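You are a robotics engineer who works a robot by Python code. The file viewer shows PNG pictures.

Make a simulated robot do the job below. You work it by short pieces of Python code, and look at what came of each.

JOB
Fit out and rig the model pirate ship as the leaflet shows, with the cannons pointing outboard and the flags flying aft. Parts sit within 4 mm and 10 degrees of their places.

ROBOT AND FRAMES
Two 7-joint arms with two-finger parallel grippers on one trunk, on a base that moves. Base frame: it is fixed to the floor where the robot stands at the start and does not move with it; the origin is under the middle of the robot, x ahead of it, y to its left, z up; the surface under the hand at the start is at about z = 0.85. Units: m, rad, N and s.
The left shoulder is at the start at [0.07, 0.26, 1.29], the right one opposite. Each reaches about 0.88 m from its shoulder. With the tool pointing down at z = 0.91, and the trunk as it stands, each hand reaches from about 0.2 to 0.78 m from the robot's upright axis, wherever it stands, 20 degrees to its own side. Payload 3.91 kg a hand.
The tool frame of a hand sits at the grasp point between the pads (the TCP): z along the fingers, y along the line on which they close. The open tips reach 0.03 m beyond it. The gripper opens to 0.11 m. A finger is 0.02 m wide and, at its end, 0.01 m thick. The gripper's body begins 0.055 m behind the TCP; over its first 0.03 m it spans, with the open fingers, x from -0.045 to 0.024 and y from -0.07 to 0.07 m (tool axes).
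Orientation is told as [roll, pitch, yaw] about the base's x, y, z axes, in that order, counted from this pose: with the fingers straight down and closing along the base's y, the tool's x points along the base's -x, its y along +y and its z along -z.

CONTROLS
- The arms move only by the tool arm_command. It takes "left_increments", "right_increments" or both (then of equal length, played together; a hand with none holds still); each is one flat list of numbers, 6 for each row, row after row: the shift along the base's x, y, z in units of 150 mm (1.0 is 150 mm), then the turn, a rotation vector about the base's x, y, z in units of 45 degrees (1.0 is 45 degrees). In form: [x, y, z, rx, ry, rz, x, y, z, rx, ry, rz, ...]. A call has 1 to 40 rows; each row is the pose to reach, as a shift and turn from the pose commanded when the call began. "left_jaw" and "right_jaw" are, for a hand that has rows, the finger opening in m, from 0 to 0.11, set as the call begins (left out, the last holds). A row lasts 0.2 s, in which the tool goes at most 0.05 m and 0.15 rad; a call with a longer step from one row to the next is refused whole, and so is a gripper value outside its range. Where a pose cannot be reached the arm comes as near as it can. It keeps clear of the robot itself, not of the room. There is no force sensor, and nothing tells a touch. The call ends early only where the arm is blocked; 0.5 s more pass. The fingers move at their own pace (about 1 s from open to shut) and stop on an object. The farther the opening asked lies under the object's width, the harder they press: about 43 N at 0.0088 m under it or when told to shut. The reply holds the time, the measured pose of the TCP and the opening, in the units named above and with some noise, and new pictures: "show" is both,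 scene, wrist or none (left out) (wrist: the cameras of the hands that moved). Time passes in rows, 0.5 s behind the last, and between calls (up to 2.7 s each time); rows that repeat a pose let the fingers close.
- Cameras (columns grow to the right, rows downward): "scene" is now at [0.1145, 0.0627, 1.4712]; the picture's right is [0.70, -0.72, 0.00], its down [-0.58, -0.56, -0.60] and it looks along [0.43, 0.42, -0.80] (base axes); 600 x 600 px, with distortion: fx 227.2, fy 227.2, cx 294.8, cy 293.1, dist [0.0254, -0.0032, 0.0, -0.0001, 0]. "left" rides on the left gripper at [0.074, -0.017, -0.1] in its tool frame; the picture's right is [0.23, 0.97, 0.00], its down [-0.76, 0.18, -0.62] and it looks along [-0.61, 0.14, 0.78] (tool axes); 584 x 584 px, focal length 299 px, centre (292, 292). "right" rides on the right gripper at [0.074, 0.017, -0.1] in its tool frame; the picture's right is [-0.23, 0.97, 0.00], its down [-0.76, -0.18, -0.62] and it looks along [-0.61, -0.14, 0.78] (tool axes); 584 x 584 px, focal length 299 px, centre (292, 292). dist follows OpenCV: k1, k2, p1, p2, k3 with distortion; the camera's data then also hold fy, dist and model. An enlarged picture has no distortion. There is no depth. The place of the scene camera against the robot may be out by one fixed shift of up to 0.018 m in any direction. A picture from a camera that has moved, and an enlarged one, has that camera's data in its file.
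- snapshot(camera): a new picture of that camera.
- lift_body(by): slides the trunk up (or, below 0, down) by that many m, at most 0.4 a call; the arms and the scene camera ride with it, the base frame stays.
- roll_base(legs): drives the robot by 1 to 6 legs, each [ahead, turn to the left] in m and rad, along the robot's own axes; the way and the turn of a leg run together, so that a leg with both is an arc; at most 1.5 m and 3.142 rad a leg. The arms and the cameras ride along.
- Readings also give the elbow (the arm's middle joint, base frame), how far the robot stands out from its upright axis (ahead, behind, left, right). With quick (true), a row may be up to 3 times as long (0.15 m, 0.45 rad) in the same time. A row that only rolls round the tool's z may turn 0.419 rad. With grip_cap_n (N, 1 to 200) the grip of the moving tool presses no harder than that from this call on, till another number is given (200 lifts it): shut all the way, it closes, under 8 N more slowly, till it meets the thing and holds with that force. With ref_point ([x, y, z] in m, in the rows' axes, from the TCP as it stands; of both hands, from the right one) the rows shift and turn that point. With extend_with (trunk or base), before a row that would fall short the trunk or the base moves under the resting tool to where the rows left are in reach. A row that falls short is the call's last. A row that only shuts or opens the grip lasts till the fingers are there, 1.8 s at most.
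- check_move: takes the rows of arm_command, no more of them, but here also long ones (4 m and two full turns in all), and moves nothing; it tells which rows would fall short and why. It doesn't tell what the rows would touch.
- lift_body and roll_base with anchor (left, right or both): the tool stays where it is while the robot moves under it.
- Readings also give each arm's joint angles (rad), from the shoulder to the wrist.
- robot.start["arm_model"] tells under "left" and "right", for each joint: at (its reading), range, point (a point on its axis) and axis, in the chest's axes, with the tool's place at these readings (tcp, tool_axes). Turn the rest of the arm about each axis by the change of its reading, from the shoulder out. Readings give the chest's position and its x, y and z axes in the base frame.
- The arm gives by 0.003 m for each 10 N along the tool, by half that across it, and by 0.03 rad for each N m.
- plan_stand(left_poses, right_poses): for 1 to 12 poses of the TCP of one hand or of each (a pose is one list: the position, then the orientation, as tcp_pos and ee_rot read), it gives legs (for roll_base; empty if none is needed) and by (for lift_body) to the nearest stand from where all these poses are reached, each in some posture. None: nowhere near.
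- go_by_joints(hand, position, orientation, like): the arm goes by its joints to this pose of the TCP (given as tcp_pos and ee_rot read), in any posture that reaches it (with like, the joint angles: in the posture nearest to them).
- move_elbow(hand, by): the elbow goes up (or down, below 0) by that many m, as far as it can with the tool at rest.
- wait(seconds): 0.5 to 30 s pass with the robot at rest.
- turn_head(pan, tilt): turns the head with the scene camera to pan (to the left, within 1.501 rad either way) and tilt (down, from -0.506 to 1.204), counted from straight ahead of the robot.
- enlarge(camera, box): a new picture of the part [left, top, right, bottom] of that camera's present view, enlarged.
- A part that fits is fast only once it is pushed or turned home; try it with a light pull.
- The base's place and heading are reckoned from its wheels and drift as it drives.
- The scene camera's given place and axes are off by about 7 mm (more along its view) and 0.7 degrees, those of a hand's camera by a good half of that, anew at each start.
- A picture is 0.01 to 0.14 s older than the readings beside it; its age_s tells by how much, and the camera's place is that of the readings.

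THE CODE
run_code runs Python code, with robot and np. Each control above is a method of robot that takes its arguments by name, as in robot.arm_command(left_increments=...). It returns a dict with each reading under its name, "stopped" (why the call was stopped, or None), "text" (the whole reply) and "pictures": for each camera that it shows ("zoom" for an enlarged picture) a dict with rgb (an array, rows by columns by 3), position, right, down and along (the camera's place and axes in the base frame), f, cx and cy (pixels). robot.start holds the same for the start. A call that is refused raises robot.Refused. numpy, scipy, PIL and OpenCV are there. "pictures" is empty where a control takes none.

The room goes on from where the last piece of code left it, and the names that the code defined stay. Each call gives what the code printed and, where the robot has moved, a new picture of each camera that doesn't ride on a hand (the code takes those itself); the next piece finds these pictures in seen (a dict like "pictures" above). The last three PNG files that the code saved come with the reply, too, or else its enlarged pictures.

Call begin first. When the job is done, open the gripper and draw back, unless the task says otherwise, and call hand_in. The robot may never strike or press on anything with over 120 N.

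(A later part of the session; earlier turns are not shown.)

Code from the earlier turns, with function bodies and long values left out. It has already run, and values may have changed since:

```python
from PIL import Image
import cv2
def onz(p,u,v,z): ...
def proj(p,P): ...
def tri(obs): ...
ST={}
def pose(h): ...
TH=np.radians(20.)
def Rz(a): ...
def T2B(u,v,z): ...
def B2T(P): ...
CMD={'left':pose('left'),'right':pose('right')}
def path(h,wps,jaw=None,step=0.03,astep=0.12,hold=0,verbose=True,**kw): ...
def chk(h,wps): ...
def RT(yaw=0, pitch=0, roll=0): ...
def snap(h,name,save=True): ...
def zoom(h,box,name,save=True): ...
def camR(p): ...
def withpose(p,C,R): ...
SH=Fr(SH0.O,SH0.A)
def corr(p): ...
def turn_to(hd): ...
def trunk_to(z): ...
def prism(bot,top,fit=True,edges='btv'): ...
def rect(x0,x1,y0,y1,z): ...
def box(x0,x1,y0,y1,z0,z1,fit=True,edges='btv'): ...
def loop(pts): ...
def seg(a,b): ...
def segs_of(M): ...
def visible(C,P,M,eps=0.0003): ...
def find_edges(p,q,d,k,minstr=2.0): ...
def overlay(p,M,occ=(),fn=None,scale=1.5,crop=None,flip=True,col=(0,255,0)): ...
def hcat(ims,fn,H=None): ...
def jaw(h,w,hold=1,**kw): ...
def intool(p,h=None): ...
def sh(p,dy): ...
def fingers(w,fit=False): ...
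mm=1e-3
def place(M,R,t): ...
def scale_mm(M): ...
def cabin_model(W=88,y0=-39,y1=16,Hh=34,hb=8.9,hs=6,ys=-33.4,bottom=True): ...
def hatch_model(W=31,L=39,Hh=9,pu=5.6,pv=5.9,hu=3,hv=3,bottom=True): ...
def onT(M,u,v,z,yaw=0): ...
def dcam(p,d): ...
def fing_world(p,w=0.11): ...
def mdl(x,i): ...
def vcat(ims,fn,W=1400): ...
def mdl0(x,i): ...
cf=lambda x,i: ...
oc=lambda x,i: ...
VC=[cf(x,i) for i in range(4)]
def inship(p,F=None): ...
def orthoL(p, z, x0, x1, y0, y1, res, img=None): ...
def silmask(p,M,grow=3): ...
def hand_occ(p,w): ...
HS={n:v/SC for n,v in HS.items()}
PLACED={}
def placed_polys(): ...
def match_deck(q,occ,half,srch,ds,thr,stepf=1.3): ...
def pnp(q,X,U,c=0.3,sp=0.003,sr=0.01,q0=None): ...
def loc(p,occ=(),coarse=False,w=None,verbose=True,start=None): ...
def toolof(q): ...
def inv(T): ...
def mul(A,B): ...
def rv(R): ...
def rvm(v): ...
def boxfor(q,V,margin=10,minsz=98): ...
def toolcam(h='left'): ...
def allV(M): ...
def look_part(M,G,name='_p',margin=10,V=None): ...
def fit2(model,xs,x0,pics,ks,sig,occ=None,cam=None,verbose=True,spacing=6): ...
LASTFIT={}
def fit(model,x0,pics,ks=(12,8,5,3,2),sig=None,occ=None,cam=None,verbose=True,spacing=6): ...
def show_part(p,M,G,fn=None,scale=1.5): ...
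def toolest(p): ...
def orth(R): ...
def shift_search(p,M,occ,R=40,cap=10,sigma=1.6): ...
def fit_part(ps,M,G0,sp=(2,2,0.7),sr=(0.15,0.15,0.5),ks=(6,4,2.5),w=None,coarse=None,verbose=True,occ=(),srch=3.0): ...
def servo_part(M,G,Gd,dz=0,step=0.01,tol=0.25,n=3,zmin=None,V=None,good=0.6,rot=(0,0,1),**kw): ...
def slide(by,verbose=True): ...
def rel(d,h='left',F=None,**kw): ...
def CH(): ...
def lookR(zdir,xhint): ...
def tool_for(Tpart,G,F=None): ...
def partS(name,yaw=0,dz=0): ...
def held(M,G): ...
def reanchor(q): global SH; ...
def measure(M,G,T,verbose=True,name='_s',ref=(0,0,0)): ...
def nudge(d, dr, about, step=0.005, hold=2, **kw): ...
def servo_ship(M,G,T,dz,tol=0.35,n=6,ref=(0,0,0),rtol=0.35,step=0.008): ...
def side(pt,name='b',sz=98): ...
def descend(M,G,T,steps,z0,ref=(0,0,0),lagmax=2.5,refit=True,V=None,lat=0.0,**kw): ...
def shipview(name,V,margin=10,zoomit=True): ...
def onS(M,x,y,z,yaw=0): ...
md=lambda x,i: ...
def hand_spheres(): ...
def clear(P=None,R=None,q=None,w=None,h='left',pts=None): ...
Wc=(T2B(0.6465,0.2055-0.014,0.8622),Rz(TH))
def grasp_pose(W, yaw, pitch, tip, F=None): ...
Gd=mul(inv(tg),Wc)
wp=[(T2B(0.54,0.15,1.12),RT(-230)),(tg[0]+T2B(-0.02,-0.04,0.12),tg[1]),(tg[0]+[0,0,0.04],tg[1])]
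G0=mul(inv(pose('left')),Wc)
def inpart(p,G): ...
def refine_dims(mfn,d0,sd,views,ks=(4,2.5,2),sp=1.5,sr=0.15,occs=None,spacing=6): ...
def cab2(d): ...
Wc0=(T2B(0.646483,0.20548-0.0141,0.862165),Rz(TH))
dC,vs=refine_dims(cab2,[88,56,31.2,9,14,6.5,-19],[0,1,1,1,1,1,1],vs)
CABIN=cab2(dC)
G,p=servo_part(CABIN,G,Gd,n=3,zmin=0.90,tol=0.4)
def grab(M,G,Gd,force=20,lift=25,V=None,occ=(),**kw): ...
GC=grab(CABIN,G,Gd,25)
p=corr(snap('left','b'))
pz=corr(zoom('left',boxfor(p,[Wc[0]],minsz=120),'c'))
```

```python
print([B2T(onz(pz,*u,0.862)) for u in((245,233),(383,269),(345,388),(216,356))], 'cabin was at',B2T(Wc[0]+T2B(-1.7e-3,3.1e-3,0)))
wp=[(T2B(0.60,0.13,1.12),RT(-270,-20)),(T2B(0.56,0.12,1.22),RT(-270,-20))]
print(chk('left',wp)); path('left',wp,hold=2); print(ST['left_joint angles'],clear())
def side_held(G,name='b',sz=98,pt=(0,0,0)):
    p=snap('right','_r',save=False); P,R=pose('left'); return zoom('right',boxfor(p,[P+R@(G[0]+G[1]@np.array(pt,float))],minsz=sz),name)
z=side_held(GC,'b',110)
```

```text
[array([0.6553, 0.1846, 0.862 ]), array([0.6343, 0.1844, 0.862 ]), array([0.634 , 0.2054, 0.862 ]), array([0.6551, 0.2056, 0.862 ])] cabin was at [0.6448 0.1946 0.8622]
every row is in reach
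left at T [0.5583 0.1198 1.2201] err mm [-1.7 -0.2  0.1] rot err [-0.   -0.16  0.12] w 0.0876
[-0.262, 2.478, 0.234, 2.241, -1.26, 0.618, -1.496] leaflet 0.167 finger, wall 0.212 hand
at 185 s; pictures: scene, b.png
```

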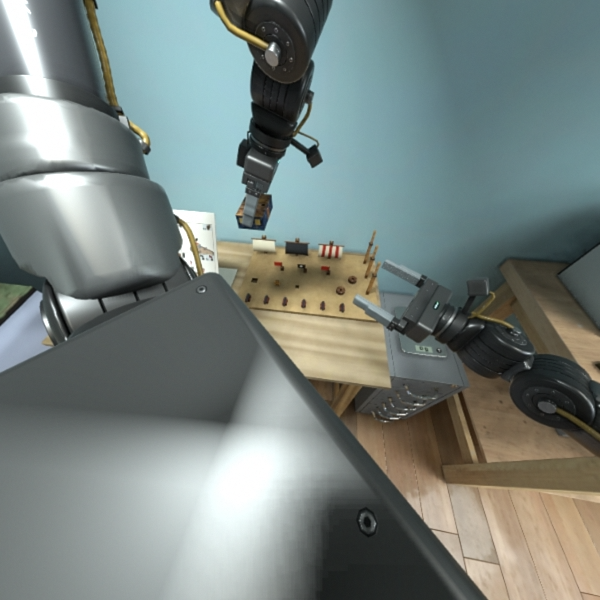

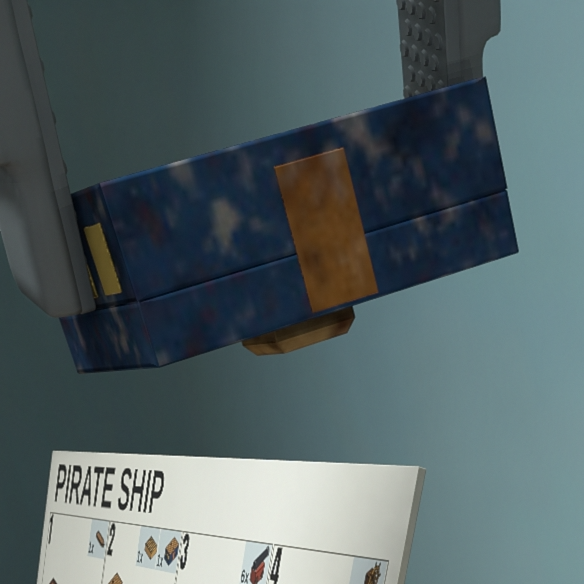

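```python
T=partS('cab')
wp=[(T2B(0.50,0.33,1.17),RT(-270,-20)),(T2B(0.43,0.50,1.10),RT(-270,-20)),tool_for(partS('cab',0,0.06),GC)]
t=chk('left',wp+[tool_for(T,GC)]); print(t)
if 'every' in t:
    for w_ in wp:
        r=path('left',[w_],hold=1); print(ST['left_joint angles'],B2T(ST['left_elbow']),clear())
    p=snap('left','a'); q=loc(p,held(CABIN,GC),coarse=True); reanchor(q)
```

```text
every row is in reach
left at T [0.4987 0.3294 1.1707] err mm [-1.3 -0.6  0.7] rot err [-0.   -0.11  0.03] w 0.0876
[0.4, 2.375, -0.649, 2.464, -1.272, 0.265, -1.904] [0.3624 0.3945 1.5385] leaflet 0.097 finger, wall 0.271 hand
left at T [0.4309 0.497  1.1025] err mm [ 0.9 -3.   2.5] rot err [-0.   -0.11  0.03] w 0.0876
[0.89, 2.505, -1.449, 2.257, -1.183, -0.072, -2.552] [0.237  0.4726 1.471 ] leaflet 0.118 finger, wall 0.339 hand
left at T [0.408  0.6209 0.9902] err mm [1.2 0.6 0.2] rot err [-0.2  -0.06 -0.27] w 0.0876
[0.993, 2.389, -2.018, 1.824, -0.719, -0.126, -2.944] [0.262  0.4987 1.4182] leaflet 0.080 finger, wall 0.362 hand
coarse 100 / 100
loc n 162 / 164 med 0.062 d mm [-2.63  1.52  0.34] d deg [ 0.12 -0.06  0.2 ] sd [0.1  0.08 0.06]
ship moved by [ 2.9 -0.5 -0.3] -0.2
at 192 s; pictures: scene, a.png
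```

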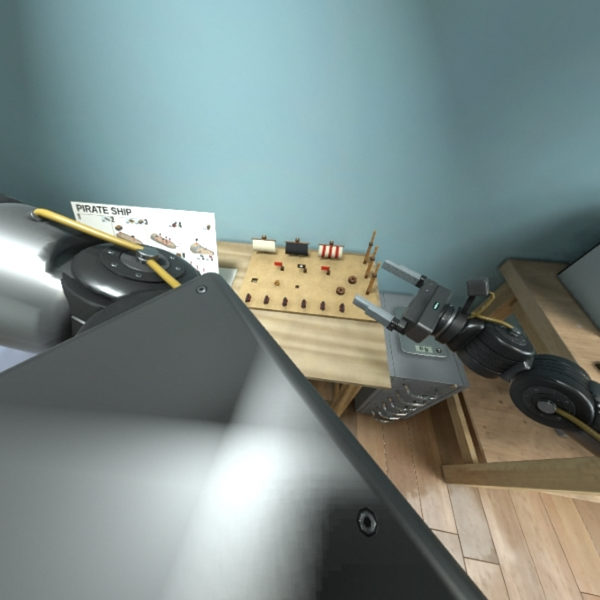

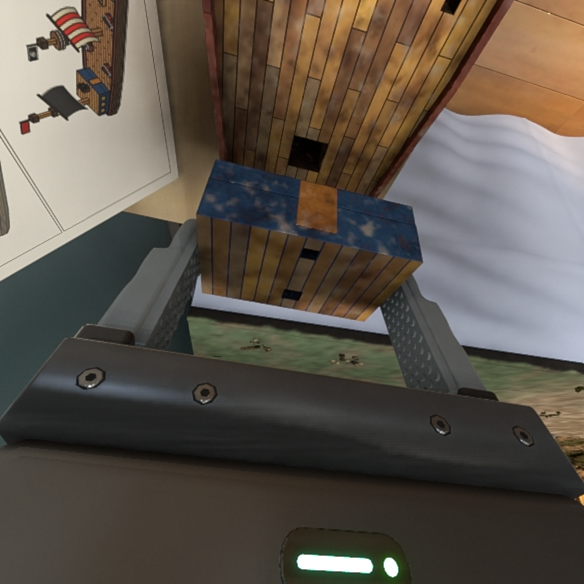

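```python
p=look_part(CABIN,GC); GC=fit_part(p,CABIN,GC,sr=(2,2,1))
e,er,q=servo_ship(CABIN,GC,T,12); print(ST['left_joint angles'])
snap('left','a'); side(HS['cab'],'b')
if np.abs(e[:2]).max()<0.5: GC,zc,out=descend(CABIN,GC,T,[3,3,2,2,2,2],12+e[2],lat=0.7)
```

```text
fit [ 0.01 -0.05 -0.   -0.04 -0.03 -0.03] sd [0.03 0.04 0.03 0.03 0.05 0.05] n 293 med px 0.39 good 0.89
  pos err [-1.41  0.23 49.21] rot [-0.24 -0.07 -0.04] n 161 sd [0.1  0.08 0.06] d [-0.  0.  0.] w 0.0876
  pos err [-0.6  -0.44  0.5 ] rot [ 0.28 -0.01 -0.01] n 116 sd [0.07 0.06 0.04] d [ 0.5 -1.  -0.1] w 0.0876
  pos err [-0.51 -0.24  0.17] rot [ 0.28 -0.   -0.01] n 114 sd [0.07 0.06 0.04] d [ 0.4 -1.1 -0. ] w 0.0876
  pos err [-0.17 -0.03 -0.28] rot [-0.21 -0.04 -0.02] n 117 sd [0.07 0.07 0.04] d [-0.8 -0.5  0.6] w 0.0876
[0.988, 2.26, -2.196, 1.772, -0.536, -0.155, -2.889]
  cmd z 8.7 pos [0.13 0.34 8.9 ] rot [-0.27 -0.02 -0.02] lag 0.18 n 112 w 0.0876
  cmd z 5.7 pos [0.09 0.41 6.12] rot [-0.3  -0.02 -0.01] lag 0.4 n 105 w 0.0876
  cmd z 3.7 pos [-0.11 -0.16  3.91] rot [-0.26 -0.03 -0.02] lag 0.19 n 108 w 0.0876
  cmd z 1.7 pos [-0.34  0.19  1.67] rot [-0.07 -0.09  0.06] lag -0.05 n 106 w 0.0876
  cmd z -0.3 pos [-0.23  0.18 -0.16] rot [-0.1  -0.02  0.05] lag 0.11 n 98 w 0.0876
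  cmd z -2.3 pos [-0.3   0.17 -0.37] rot [0.08 0.08 0.04] lag 1.91 n 97 w 0.0876
at 200 s; pictures: scene, a.png, b.png
```

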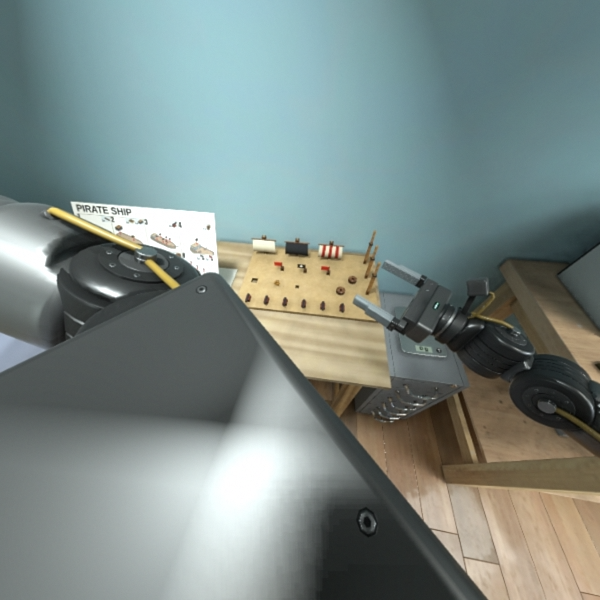

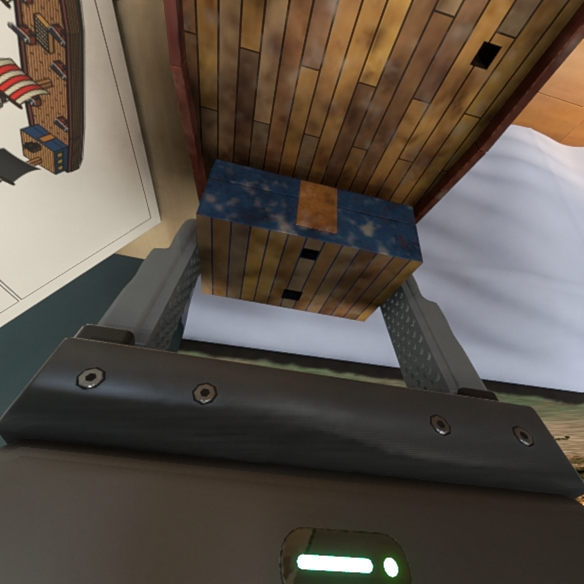

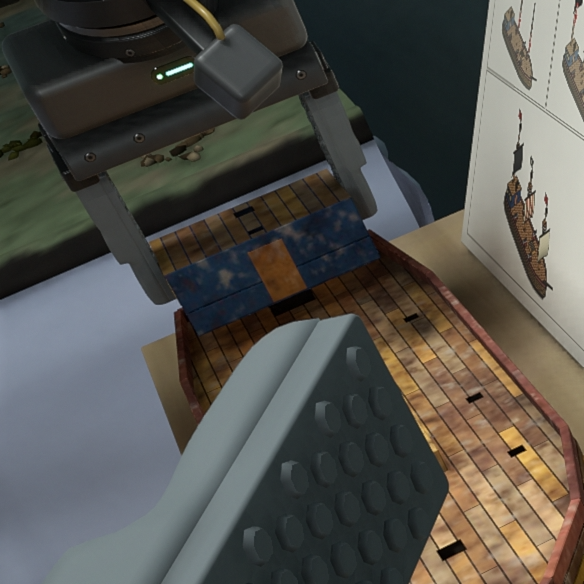

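```python
GC,zc,out=descend(CABIN,GC,T,[3,-5,-2,-1,3,2],zc,lagmax=7,refit=False)
nudge([0,0,out[0][2]-zc-0.3],[0,0,0],GC[0])
jaw('left',0.11,hold=5)
rel((0,0,35),step=0.01,hold=2)
PLACED['cab']=place(scale_mm([box(-45,45,-29,29,0,33)]),np.eye(3),HS['cab'])
VH=allV(PLACED['cab'])
Z=[shipview('cv0',VH)]
for i,(d,o) in enumerate((((0,-40,90),(-230,10,0)),((10,-40,90),(-180,5,0)))):
    wp=[(SH.w(HS['cab']+np.array(d)*mm),SH.rot(*o))]; t=chk('left',wp)
    if 'every' not in t: print(t); continue
    path('left',wp,hold=2); Z.append(shipview(f'cv{i+1}',VH)); print(clear())
md=lambda x,i:onS(cab2(x[4:11]),*x[:4])
x=fit(md,[-0.3,136.2,0,0,*dC],Z,ks=(5,3,2),sig=[1]*11,occ=lambda x,i:hand_occ(Z[i],0.11)); xC=x
hcat([overlay(z,md(x,0),hand_occ(z,0.11)) for z in Z[1:3]],'a.png',900)
```

```text
cmd z -5.3 pos [-0.38  0.18 -0.48] rot [0.07 0.15 0.06] lag 4.8 n 96 w 0.0876
  cmd z -0.3 pos [0.11 0.21 0.02] rot [-0.25 -0.04 -0.04] lag 0.3 n 105 w 0.0876
  cmd z 1.7 pos [-0.49  0.23  1.76] rot [-0.2  -0.06 -0.03] lag 0.03 n 106 w 0.0876
  cmd z 2.7 pos [-0.4   0.54  3.23] rot [-0.24 -0.01 -0.  ] lag 0.5 n 106 w 0.0876
  cmd z -0.3 pos [-0.42  0.18 -0.16] rot [-0.13 -0.04  0.06] lag 0.12 n 100 w 0.0876
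  cmd z -2.3 pos [-0.41  0.17 -0.44] rot [0.07 0.15 0.06] lag 1.84 n 95 w 0.0876
left at T [0.41   0.6207 0.9291] err mm [ 0.9 -0.   0.7] rot err [-0.23  0.1  -0.1 ] w 0.1095
left at T [0.4085 0.6201 0.9624] err mm [-0.6 -0.6 -1. ] rot err [-0.23  0.1  -0.1 ] w 0.1095
cv0 n 78 sd [0.13 0.15 0.07]
left at T [0.4104 0.5829 0.9757] err mm [ 0.4 -0.5 -0.6] rot err [-0.04  0.19  0.16] w 0.1095
cv1 n 382 sd [0.06 0.05 0.03]
leaflet 0.071 finger, wall 0.354 hand
left at T [0.4201 0.5844 0.9772] err mm [0.1 0.9 0.9] rot err [-0.11  0.07  0.15] w 0.1095
cv2 n 362 sd [0.05 0.02 0.03]
leaflet 0.095 hand, wall 0.327 hand
fit [ -0.25 135.64   0.44  -0.09  88.02  56.01  31.54   9.18  14.04   6.39 -18.97] sd [0.01 0.01 0.04 0.01 0.02 0.02 0.04 0.04 0.03 0.04 0.03] n 934 med px 0.16 good 0.96
at 214 s; pictures: scene, a.png
```

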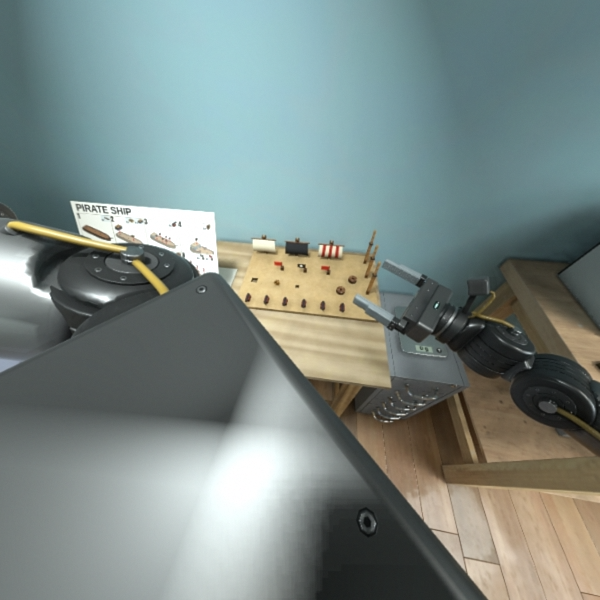

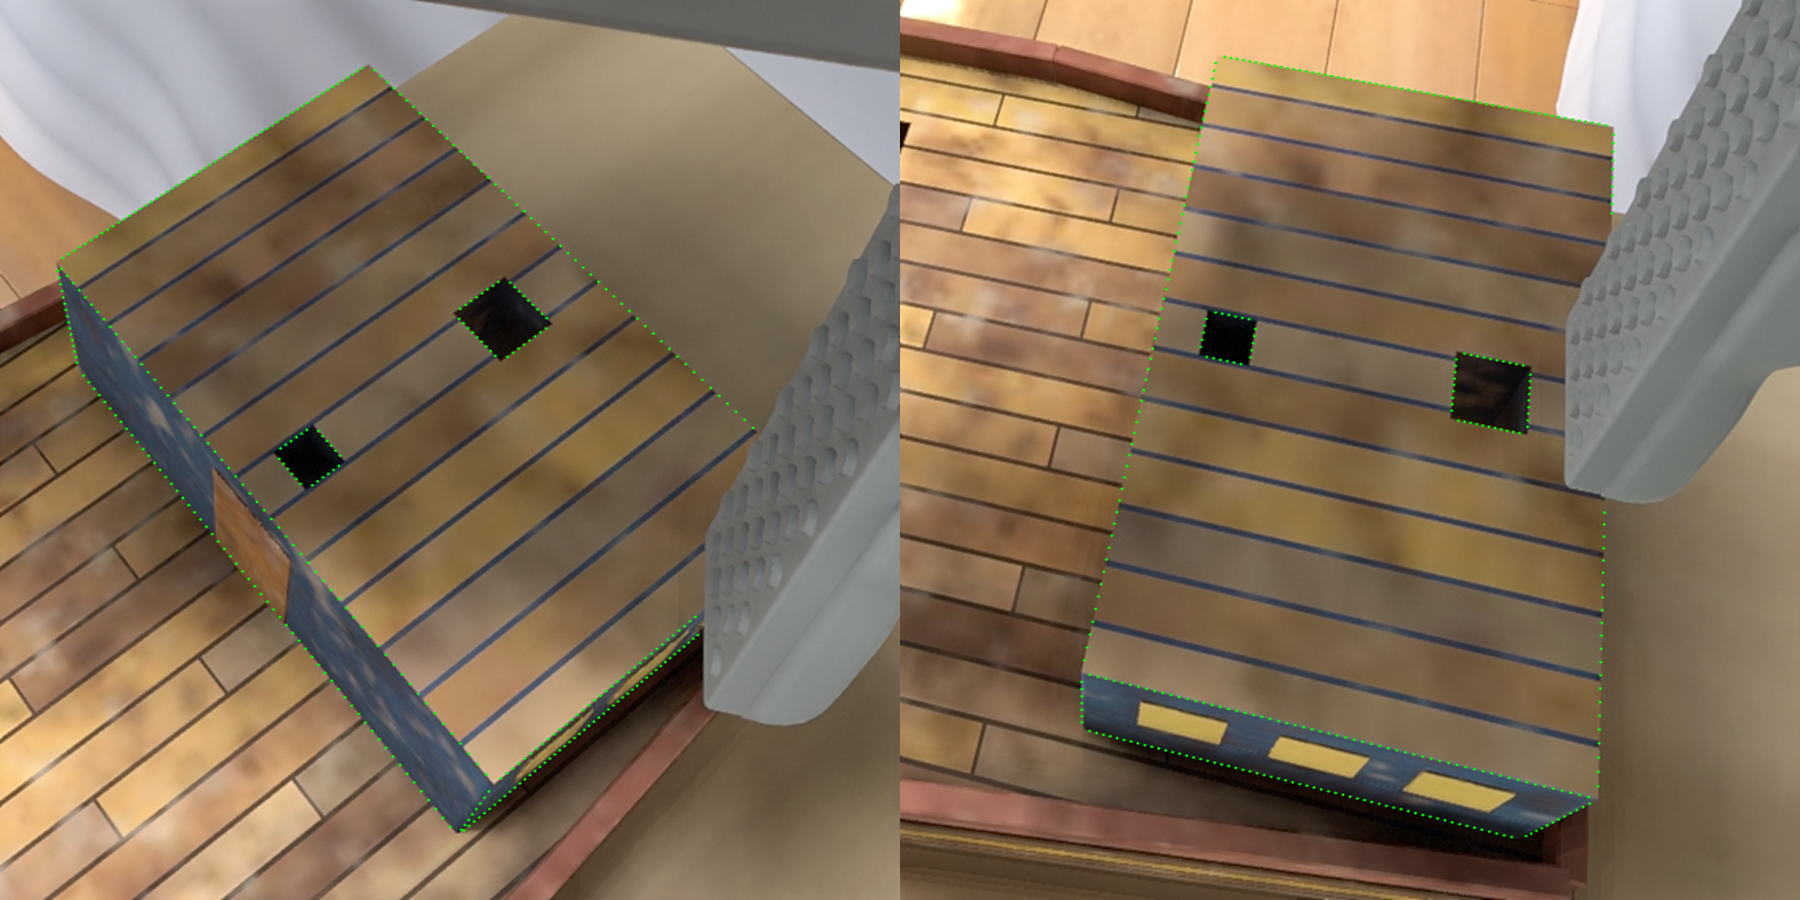

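```python
HS['miz']=np.array([-0.25,149.68,31.98])*mm; HS['wheel']=np.array([-0.28,116.67,31.98])*mm
def yaw_of(R):
    y=R[:,1]; return np.degrees(np.arctan2(-y[0],y[1]))
def need(h,wp):
    t=chk(h,wp)
    if 'every row' not in t: raise RuntimeError(t)
def mv(wp,h='left',**kw):
    need(h,wp); r=path(h,wp,**kw)
    if r.get('bad'): raise RuntimeError('move failed')
    if h=='left' and kw.get('verbose',True): print('   q',ST['left_joint angles'],clear())
    return r
def spin_wps(p0,R0,p1,R1,turn):
    # waypoints from pose 0 to pose 1 that turn by about `turn` degrees about z (sign gives the way round)
    n=int(np.ceil(abs(turn)/80)) or 1; out=[]
    Rr=Rz(np.radians(-turn))@R1; v=cv2.Rodrigues(Rr@R0.T)[0].ravel()
    for i in range(1,n+1):
        t=i/n; out.append((p0+(p1-p0)*t,orth(Rz(np.radians(turn*t))@cv2.Rodrigues(v*t)[0]@R0)))
    return out
def auto_turn(R1,dj=0,R0=None,j7=None):
    # pick the way round that keeps joint 7 in range (dj: expected change of j7 from the arm's swing)
    R0=CMD['left'][1] if R0 is None else R0; j7=ST['left_joint angles'][6] if j7 is None else j7
    d=(yaw_of(R1)-yaw_of(R0)+180)%360-180
    return min((d-360,d,d+360),key=lambda t:abs(j7+dj+np.radians(t)))
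def goto(p,R,dj=0,**kw):
    return mv(spin_wps(*CMD['left'],np.array(p,float),R,auto_turn(R,dj)),**kw)
def stand(hd,z,keepR=None):
    F=CH(); zt=max(1.19,1.19+ST['chest position'][2]-z)
    goto(F.w([0.37,0.42,zt]),CMD['left'][1] if keepR is None else keepR,verbose=False)
    if z>ST['chest position'][2]: trunk_to(z); turn_to(hd)
    else: turn_to(hd); trunk_to(z)
mv([(SH.w([0.02,0.06,0.22]),SH.rot(-180)),(T2B(0.48,0.35,1.2),RT(-180))])
stand(-0.72,1.24)
CU=0.5605; CV=[0.1885-0.0630*i for i in range(6)]
goto(T2B(CU,CV[2],0.95),RT(-180),jaw=0.04,hold=2)
p=corr(snap('left','a')); z=zoom('left',boxfor(p,[T2B(CU,CV[2],0.87)]),'b')
```

```text
left at T [0.4795 0.3497 1.2042] err mm [-0.5 -0.3  4.2] rot err [ 0.11 -0.06  0.26] w 0.1095
   q [0.836, 2.468, -0.838, 2.307, -1.318, 0.538, -0.693] leaflet 0.172 finger, wall 0.258 hand
base [0.0004, 0.0015, -0.718] None left T [ 0.5464 -0.1223  1.2397]
chest [0.0008, -0.0005, 1.2392] None
left at T [0.5608 0.0627 0.9467] err mm [ 0.3  0.2 -3.3] rot err [ 0.17  0.06 -0.08] w 0.0395
   q [0.309, 1.934, -0.871, 2.405, -0.953, -0.129, 0.073] leaflet 0.137 hand, wall 0.176 hand
at 226 s; pictures: scene, a.png, b.png
```

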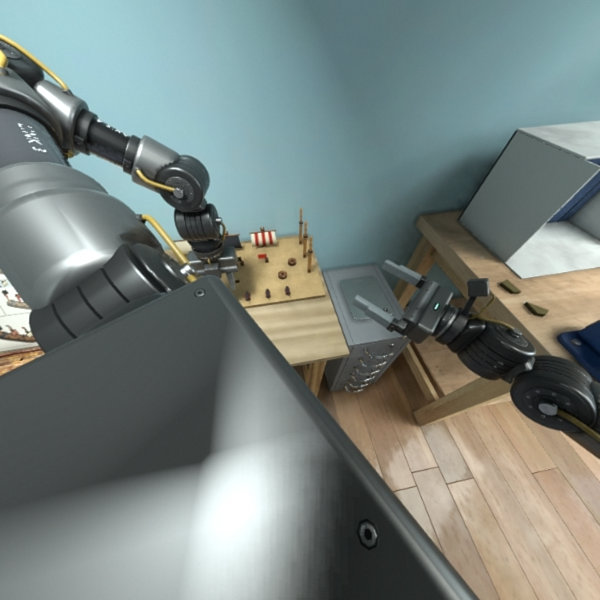

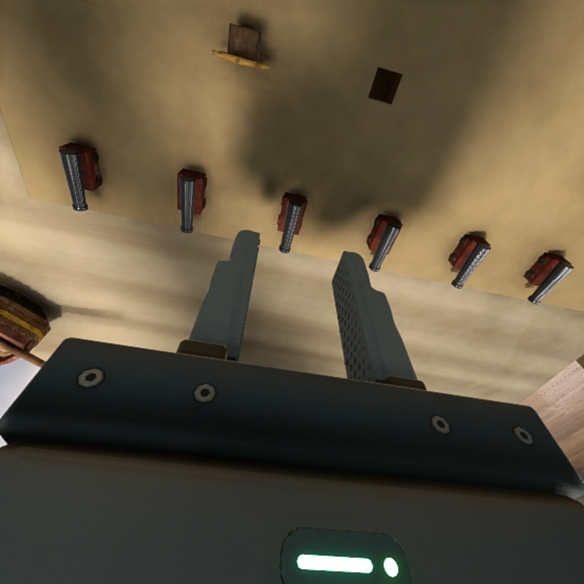

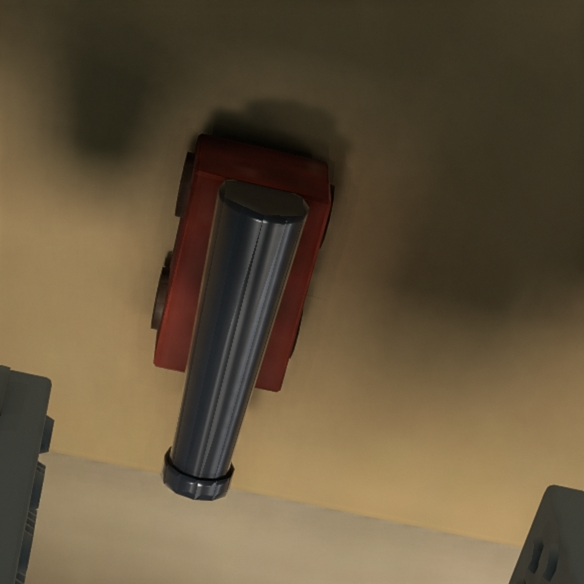

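```python
CZ=[]
for i in(0,2,4):
    z=corr(zoom('left',boxfor(p,[T2B(CU,CV[i],0.87)]),f'cz{i}',save=False)); z['i']=i; z['g']=0; CZ.append(z)
goto(T2B(CU+0.005,CV[2]-0.02,0.94),RT(-100),hold=2,jaw=0.08)
p=corr(snap('left','_s',save=False))
for i in(1,2,3):
    z=corr(zoom('left',boxfor(p,[T2B(CU,CV[i],0.87)]),f'cy{i}',save=False)); z['i']=i; z['g']=1; CZ.append(z)
ims=[overlay(z,None,scale=1.1,flip=False) for z in CZ]
Image.fromarray(np.vstack([np.hstack(ims[:3]),np.hstack(ims[3:])])).save('a.png')
```

```text
left at T [0.5648 0.0425 0.939 ] err mm [-0.7 -0.  -1. ] rot err [-0.07  0.25  0.01] w 0.0799
   q [0.237, 1.861, -0.744, 2.377, -1.019, -0.136, 1.517] leaflet 0.127 hand, wall 0.189 elbow
at 229 s; pictures: scene, a.png
```

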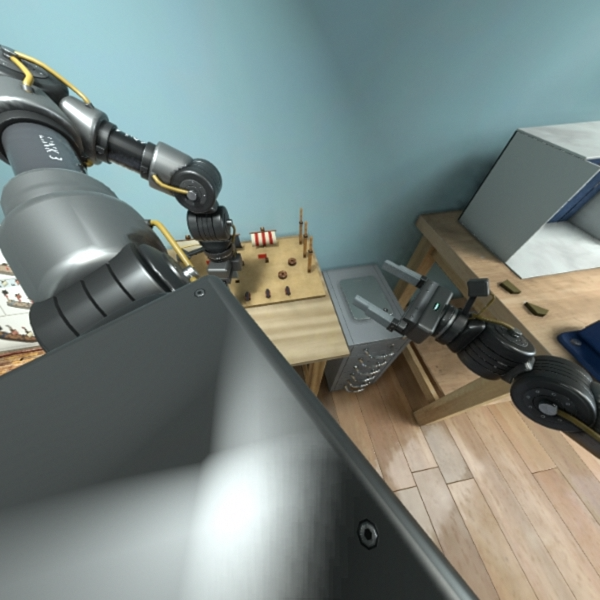

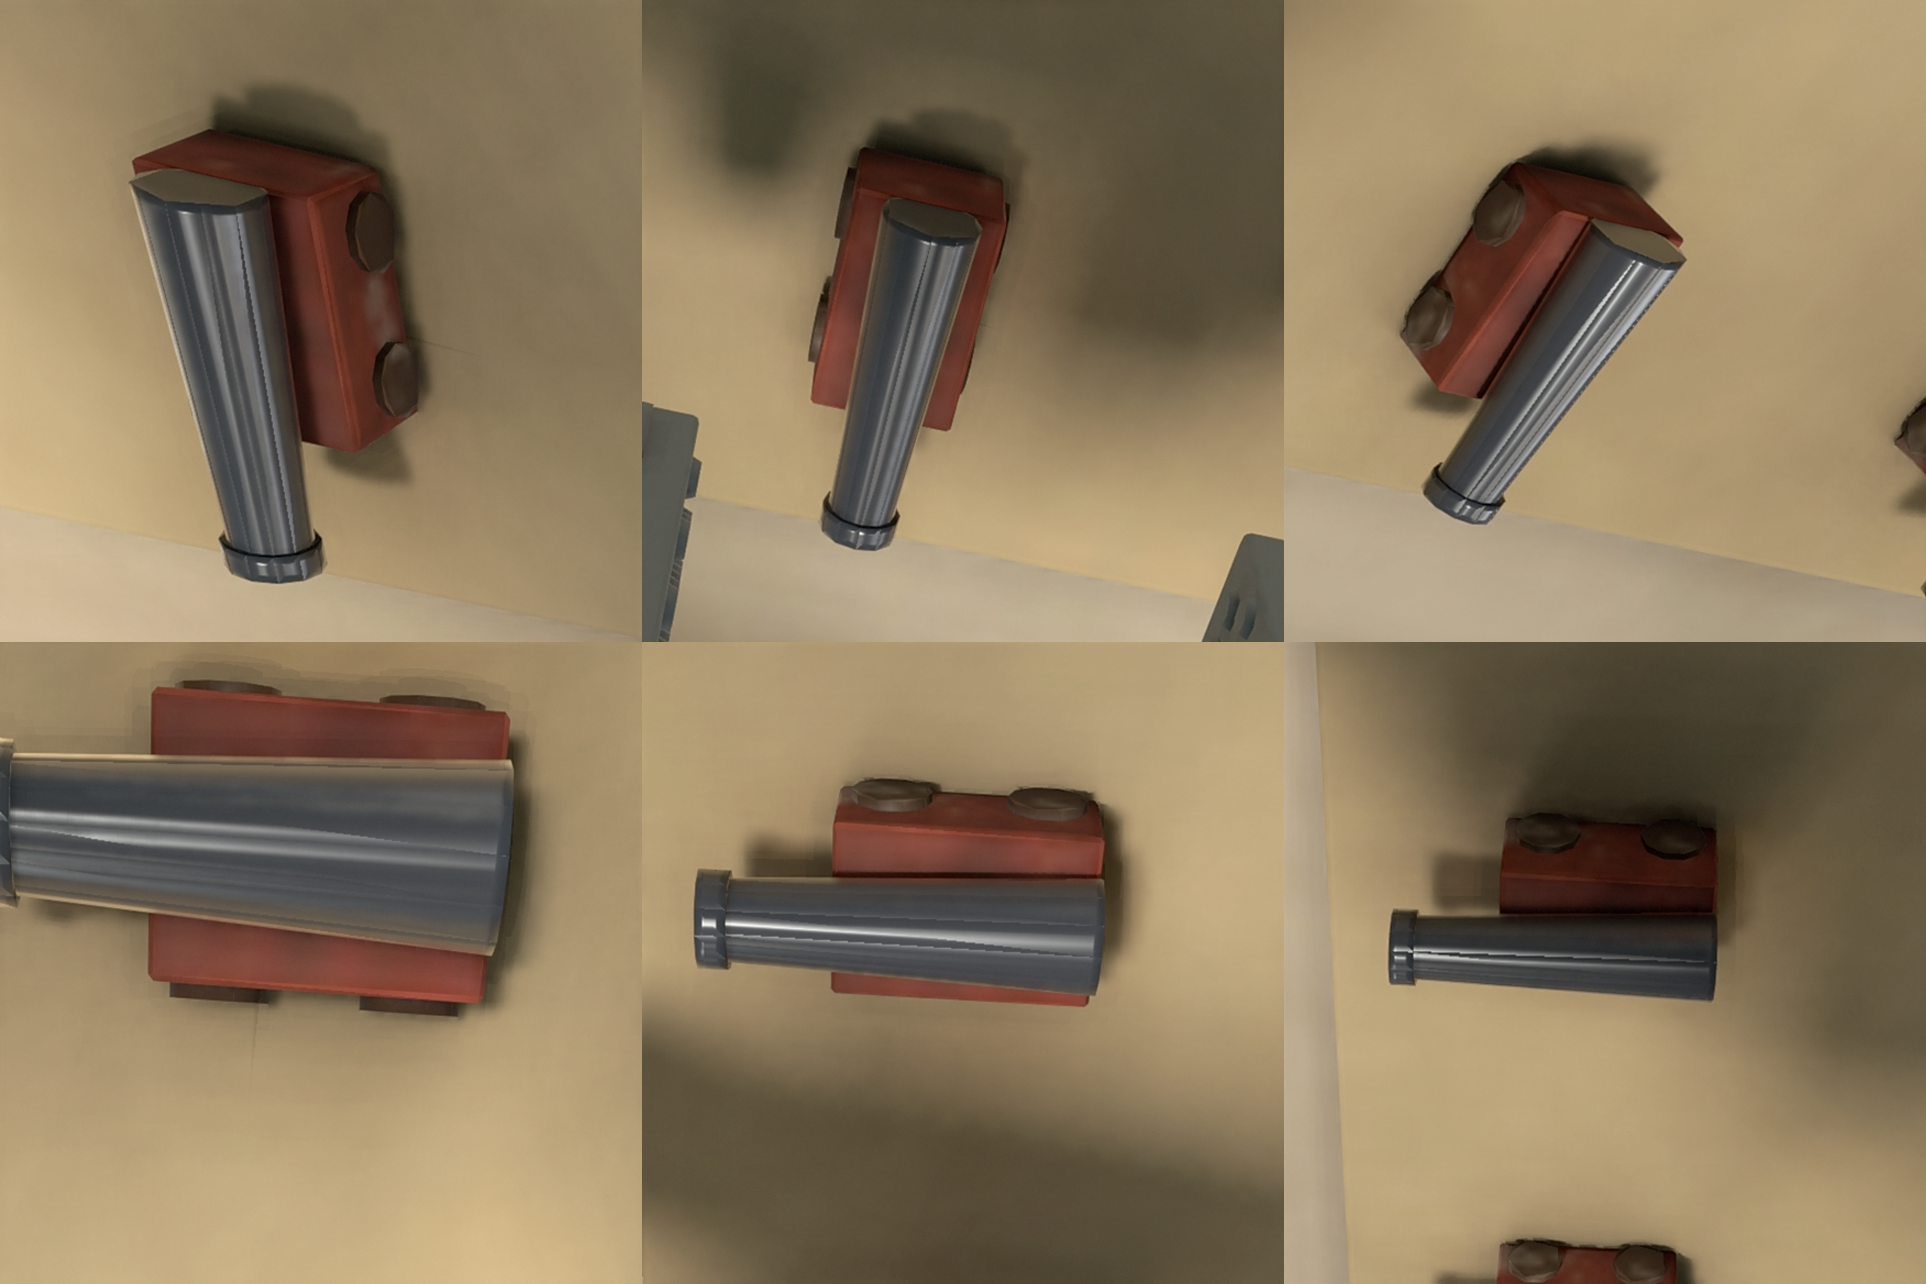

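```python
A_,B_=CZ[1],CZ[4]
f1=lambda x,y:((x-642)/1.1,y/1.1); f2=lambda x,y:((x-642)/1.1,(y-642)/1.1)
for n,u1,u2 in(('+u+v',(856,190),(1104,840)),('-u+v',(812,402),(835,823)),('-u-v',(950,430),(833,991)),('+u+v bot',(862,148),(1097,803)),('muz top',(858,549),(696,930)),('breech top',(932,245),(1103,950))):
    X,e=tri([(A_,*f1(*u1)),(B_,*f2(*u2))]); print(n,np.round(B2T(X)*1e3,1),e)
def samples(p,M,occ=(),spacing=6):
    S=segs_of(M);a=proj(p,S[:,0]);b=proj(p,S[:,1]);idx=[];ts=[]; use=[]
    for m in M:
        if not m.fit: continue
        if isinstance(m.fit,str):   # 'sil': side edges only where they are outlines; 'out': all edges only as outlines
            N,D=m.planes(); on=np.abs(m.V@N.T-D)<2e-6; fr=N@p['position']>D; n=len(m.V)//2
            for i,j in m.E:
                f=fr[on[i]&on[j]]; use.append((m.fit=='sil' and j!=i+n) or (f.any() and not f.all()))
        else: use+=[True]*len(m.E)
    for i in range(len(S)):
        L=np.linalg.norm(b[i]-a[i])
        if L<7 or not use[i]: continue
        n=min(max(1,int((L-6)/spacing)),60); t=3/L+(np.arange(n)+0.5)/n*(1-6/L); idx+=[i]*n;ts+=list(t)
    idx=np.array(idx,int);ts=np.array(ts);P=S[idx,0]+(S[idx,1]-S[idx,0])*ts[:,None]
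    q=proj(p,P);H,W=p['rgb'].shape[:2]
    ok=visible(p['position'],P,list(M)+list(occ))&(q[:,0]>4)&(q[:,1]>4)&(q[:,0]<W-5)&(q[:,1]<H-5)
    d=(b-a)[idx];d/=np.linalg.norm(d,axis=1)[:,None]
    return idx[ok],ts[ok],q[ok],d[ok]
def cyl(a,b,r0,r1,n=12,fit='sil',ph=0,edges='btv'):
    a=np.array(a,float);b=np.array(b,float);z=(b-a)/np.linalg.norm(b-a); x=np.cross(z,[0,0,1]) if abs(z[2])<0.9 else np.array([1.,0,0]); x/=np.linalg.norm(x);y=np.cross(z,x)
    t=np.radians(ph)+np.arange(n)*2*np.pi/n; c=np.outer(np.cos(t),x)+np.outer(np.sin(t),y)
    return prism(a+c*r0,b+c*r1,fit,edges)
```

```text
+u+v [571.6  74.8 873.1] [[4.5, 4.2], [3.5, -6.3]]
-u+v [549.8  74.6 872.6] [[3.3, 3.2], [2.6, -5.2]]
-u-v [549.8  60.8 872.4] [[3.2, 3.3], [2.6, -4.9]]
+u+v bot [571.5  74.6 862.2] [[4.0, 3.8], [3.1, -5.6]]
muz top [539.1  67.7 880. ] [[1.7, 1.7], [1.3, -2.7]]
breech top [571.6  68.1 880.8] [[0.5, 0.5], [0.4, -0.7]]
at 229 s; pictures: none, as the robot has not moved
```

```python
def cannon_model(d):
    L,W,Hh,xb,zb,r1,xm,zm,r2,r3,lr,wx,wz,wr,wt=d
    a=np.array([xb,0,zb]);b=np.array([xm,0,zm]);u=(b-a)/np.linalg.norm(b-a)
    M=[box(-L/2,L/2,-W/2,W/2,0,Hh),cyl(a,b-u*lr,r1,r2,edges='bv'),cyl(b-u*lr,b,r3,r3,fit='out')]
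    for sx in(1,-1):
        for sy in(1,-1): M.append(cyl((sx*wx,sy*W/2,wz),(sx*wx,sy*(W/2+wt),wz),wr,wr,n=10,fit=False))
    return scale_mm(M)
dK=[22,14,11,11,15,4.6,-22,15,3.2,3.8,2.5,6.5,3.5,3.3,0.8]
def find_on(p,M,W0,srch=8,z_sd=0.01):
    # world-frame search + fit of position and yaw at fixed height
    c=allV(M).mean(0); u0=proj(p,W0[0]+W0[1]@c)[0]
    J=np.array([proj(p,W0[0]+W0[1]@(c+e*mm))[0]-u0 for e in np.eye(3)[:2]]).T
    s,sc=shift_search(p,place(M,W0[1],W0[0]),(),R=int(min(120,srch*np.linalg.norm(J,axis=0).max())))
    d=np.linalg.solve(J,s); return (W0[0]+W0[1]@np.r_[d,0]*mm,W0[1]),sc
vs=[]
for z in CZ:
    W,sc=find_on(z,cannon_model(dK),(T2B(0.5607,0.1937-0.063*z['i'],0.862),Rz(TH))); print(z['i'],B2T(W[0]),sc); vs.append(inpart(z,W))
n=len(dK)
def camK(x,i):
    g=CZ[i]['g']; return dcam(vs[i],[x[n+3*i],x[n+3*i+1],x[n+18+g],0,0,0])
def mdK(x,i): return place(cannon_model(x[:n]),Rz(np.radians(x[n+3*i+2])),np.zeros(3))
x=fit(mdK,dK+[0]*20,vs,ks=(8,5,3,2),sig=[1]*11+[0]*4+[1,1,1]*6+[0.6,0.6],cam=camK,verbose=True)
ims=[overlay(camK(x,i),mdK(x,i),scale=1.1,flip=False) for i in range(6)]
Image.fromarray(np.vstack([np.hstack(ims[:3]),np.hstack(ims[3:])])).save('a.png'); xK=x
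```

```text
0 [0.5611 0.1921 0.862 ] 0.6746947169303894
2 [0.5612 0.0683 0.862 ] 0.7835156321525574
4 [ 0.5614 -0.0557  0.862 ] 0.6997180581092834
1 [0.5602 0.1295 0.862 ] 0.8406730890274048
2 [0.5605 0.0676 0.862 ] 0.8584451079368591
3 [0.5606 0.0057 0.862 ] 0.6586230397224426
fit [ 21.94  13.97  10.67  10.98  13.36   4.62 -21.64  14.65   3.2    3.81   2.66   6.5    3.5    3.3    0.8    0.15  -0.8    0.18   0.24   0.11  -0.05
   0.47   0.94  -0.4   -0.09   0.01   0.18   0.14   0.13  -0.05   0.18   0.29  -0.27   0.23  -0.54] sd [0.05 0.03 0.03 0.03 0.04 0.01 0.05 0.05 0.01 0.02 0.04 0.   0.   0.   0.   0.16 0.22 0.06 0.16 0.03 0.05 0.16 0.29 0.09 0.01 0.01 0.02 0.01 0.11
 0.05 0.02 0.24 0.09 0.37 0.36] n 1530 med px 0.43 good 0.8
at 229 s; pictures: a.png
```

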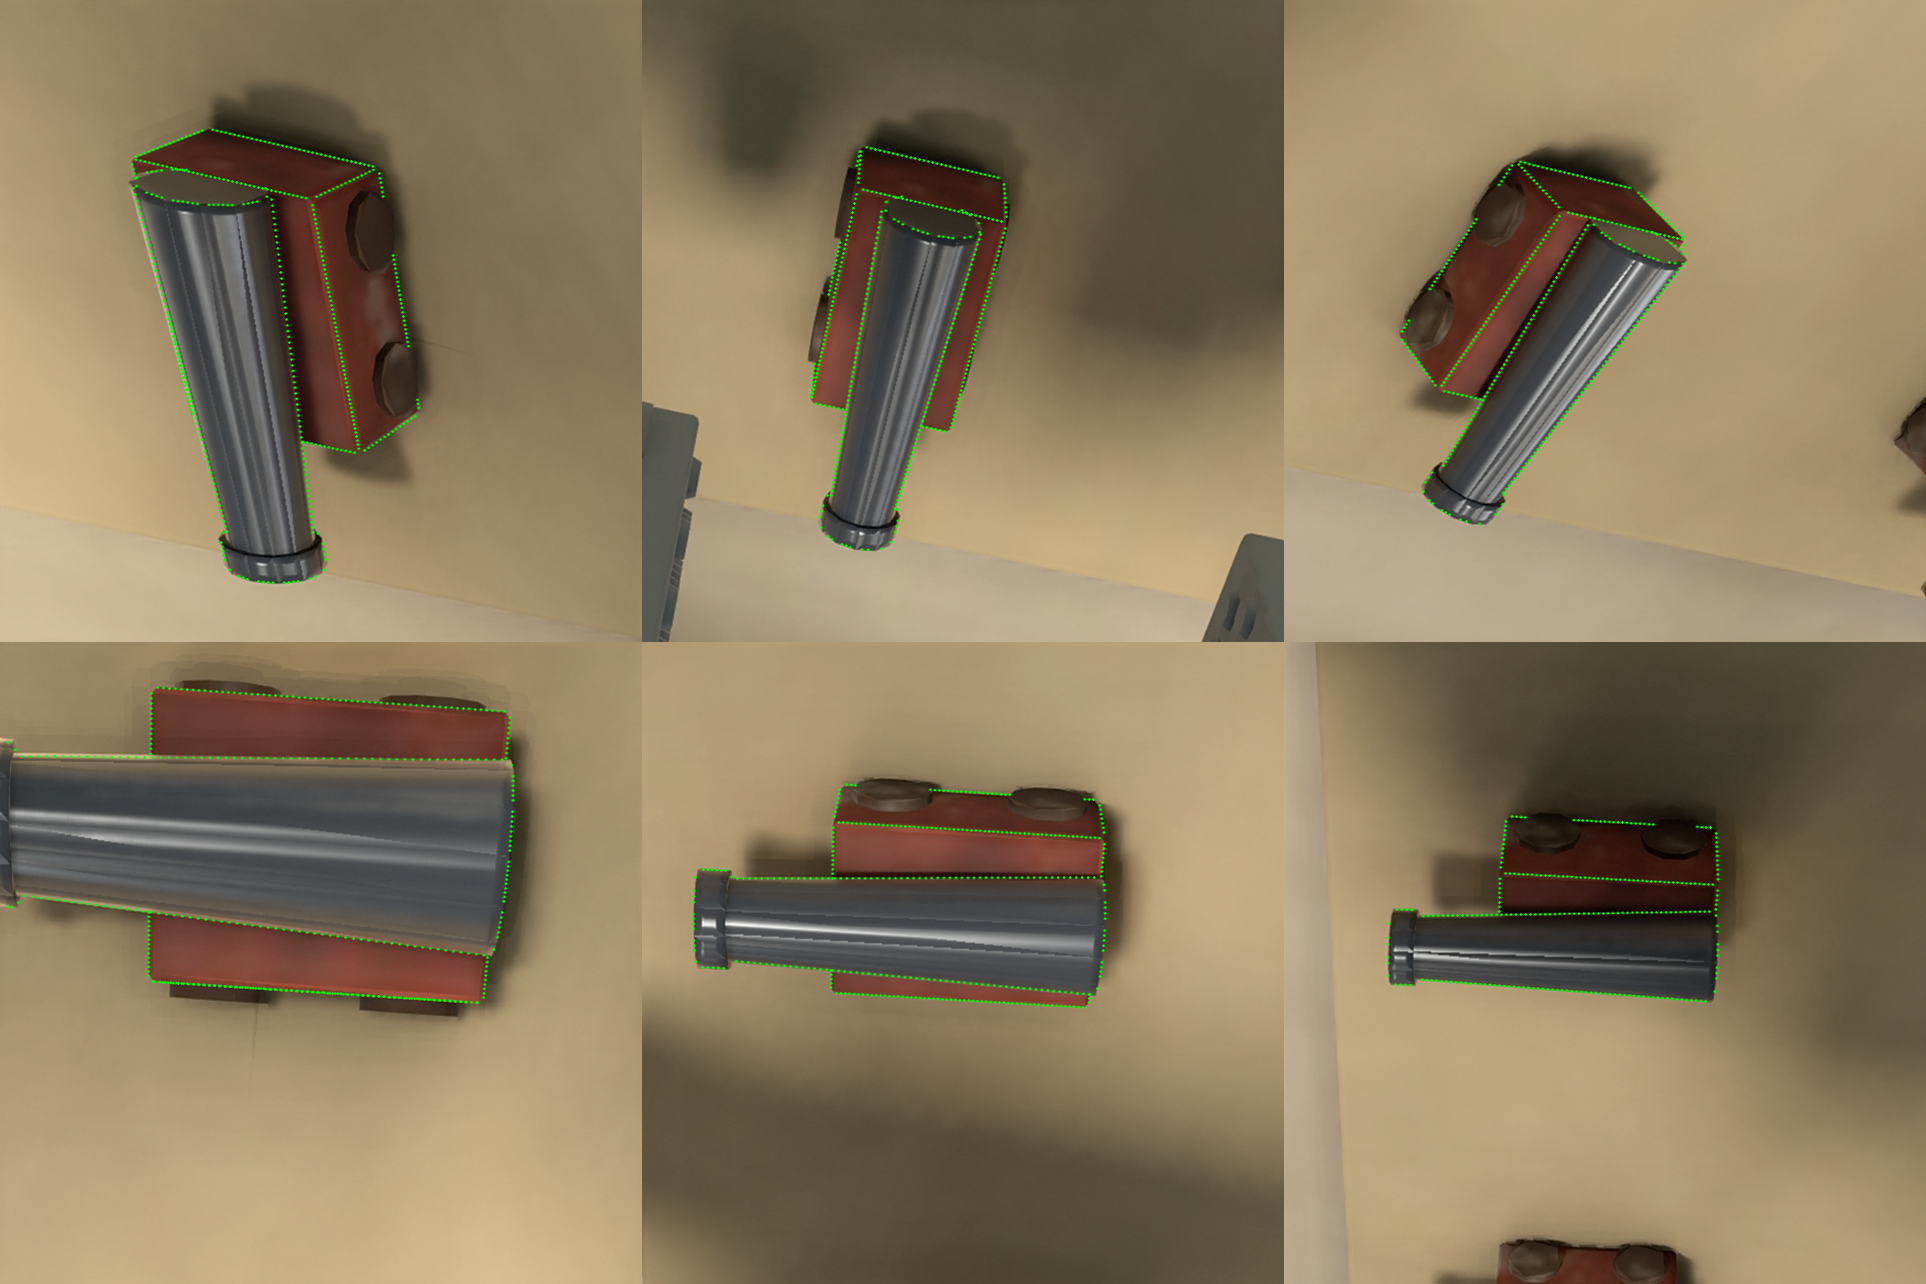

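```python
dK=xK[:15].copy(); CANNON=cannon_model(dK)
TRAYOFF=np.zeros(3)
def approach(M,W,yaw,pitch,tip,opening,hover=0.025,above=0.07,V=None,occ=(),srch=7,dj=0,**kw):
    global TRAYOFF
    W=(W[0]+TRAYOFF,W[1]); tg=grasp_pose(W,yaw,pitch,tip); Gd=mul(inv(tg),W)
    goto(tg[0]+[0,0,above],tg[1],dj=dj,jaw=opening,verbose=False)
    mv([(tg[0]+[0,0,hover],tg[1])],hold=2)
    G0=mul(inv(pose('left')),W)
    p=look_part(M,G0,V=V,margin=18); G=fit_part(p,M,G0,srch=srch,sp=(5,5,0.7),sr=(0.15,0.15,1.5),occ=occ,**kw); show_part(p,M,G,'a.png')
    d=mul(pose('left'),G)[0]-W[0]; print('found at offset',np.round(B2T(d)*1e3,1),'score',round(LASTFIT['score'],2))
    if LASTFIT['good']<0.55 or LASTFIT['score']<0.45: raise RuntimeError('doubtful fit')
    LASTFIT['off']=d
    return G,Gd,tg
WK=lambda i:(T2B(0.561,0.192-0.062*i,0.862),Rz(TH))
G,Gd,tg=approach(CANNON,WK(2),180,0,(0,0,2.2),0.034)
G,p=servo_part(CANNON,G,Gd,dz=0.005,n=1,zmin=tg[0][2]-0.001)
G,p=servo_part(CANNON,G,Gd,n=3,zmin=tg[0][2]-0.001,tol=0.4); show_part(p,CANNON,G,'b.png')
```

```text
left at T [0.56   0.0685 0.9174] err mm [-1.   0.5 -1.3] rot err [0.17 0.11 0.03] w 0.0337
   q [0.295, 1.876, -0.942, 2.365, -0.911, -0.201, 0.035] leaflet 0.129 hand, wall 0.177 hand
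fit [-0.7   0.32 -2.02 -0.05 -0.05  0.02] sd [0.06 0.02 0.1  0.08 0.08 0.05] n 267 med px 0.57 good 0.69
found at offset [-0.7  0.3 -2. ] score 0.79
fit [-0.72  0.44  1.14 -0.22 -0.02 -0.02] sd [0.05 0.02 0.07 0.07 0.07 0.04] n 319 med px 0.67 good 0.66
  part err [-0.72  0.44  1.14] [-0.22 -0.02 -0.02] tcp z 0.8973 cmd 0.898
fit [ 0.41 -1.01 -0.24 -0.23 -0.23 -0.01] sd [0.05 0.02 0.07 0.07 0.07 0.04] n 327 med px 0.81 good 0.61
  part err [ 0.41 -1.01 -0.24] [-0.23 -0.23 -0.01] tcp z 0.8939 cmd 0.8941
fit [-0.42  0.2  -0.2  -0.23 -0.21 -0.06] sd [0.05 0.02 0.07 0.07 0.07 0.04] n 326 med px 0.81 good 0.61
  part err [-0.42  0.2  -0.2 ] [-0.23 -0.21 -0.06] tcp z 0.8938 cmd 0.8939
fit [ 0.41 -0.01  0.04 -0.18 -0.23 -0.03] sd [0.05 0.02 0.07 0.07 0.07 0.04] n 327 med px 0.79 good 0.63
  part err [ 0.41 -0.01  0.04] [-0.18 -0.23 -0.03] tcp z 0.8931 cmd 0.8937
at 236 s; pictures: scene, a.png, b.png
```

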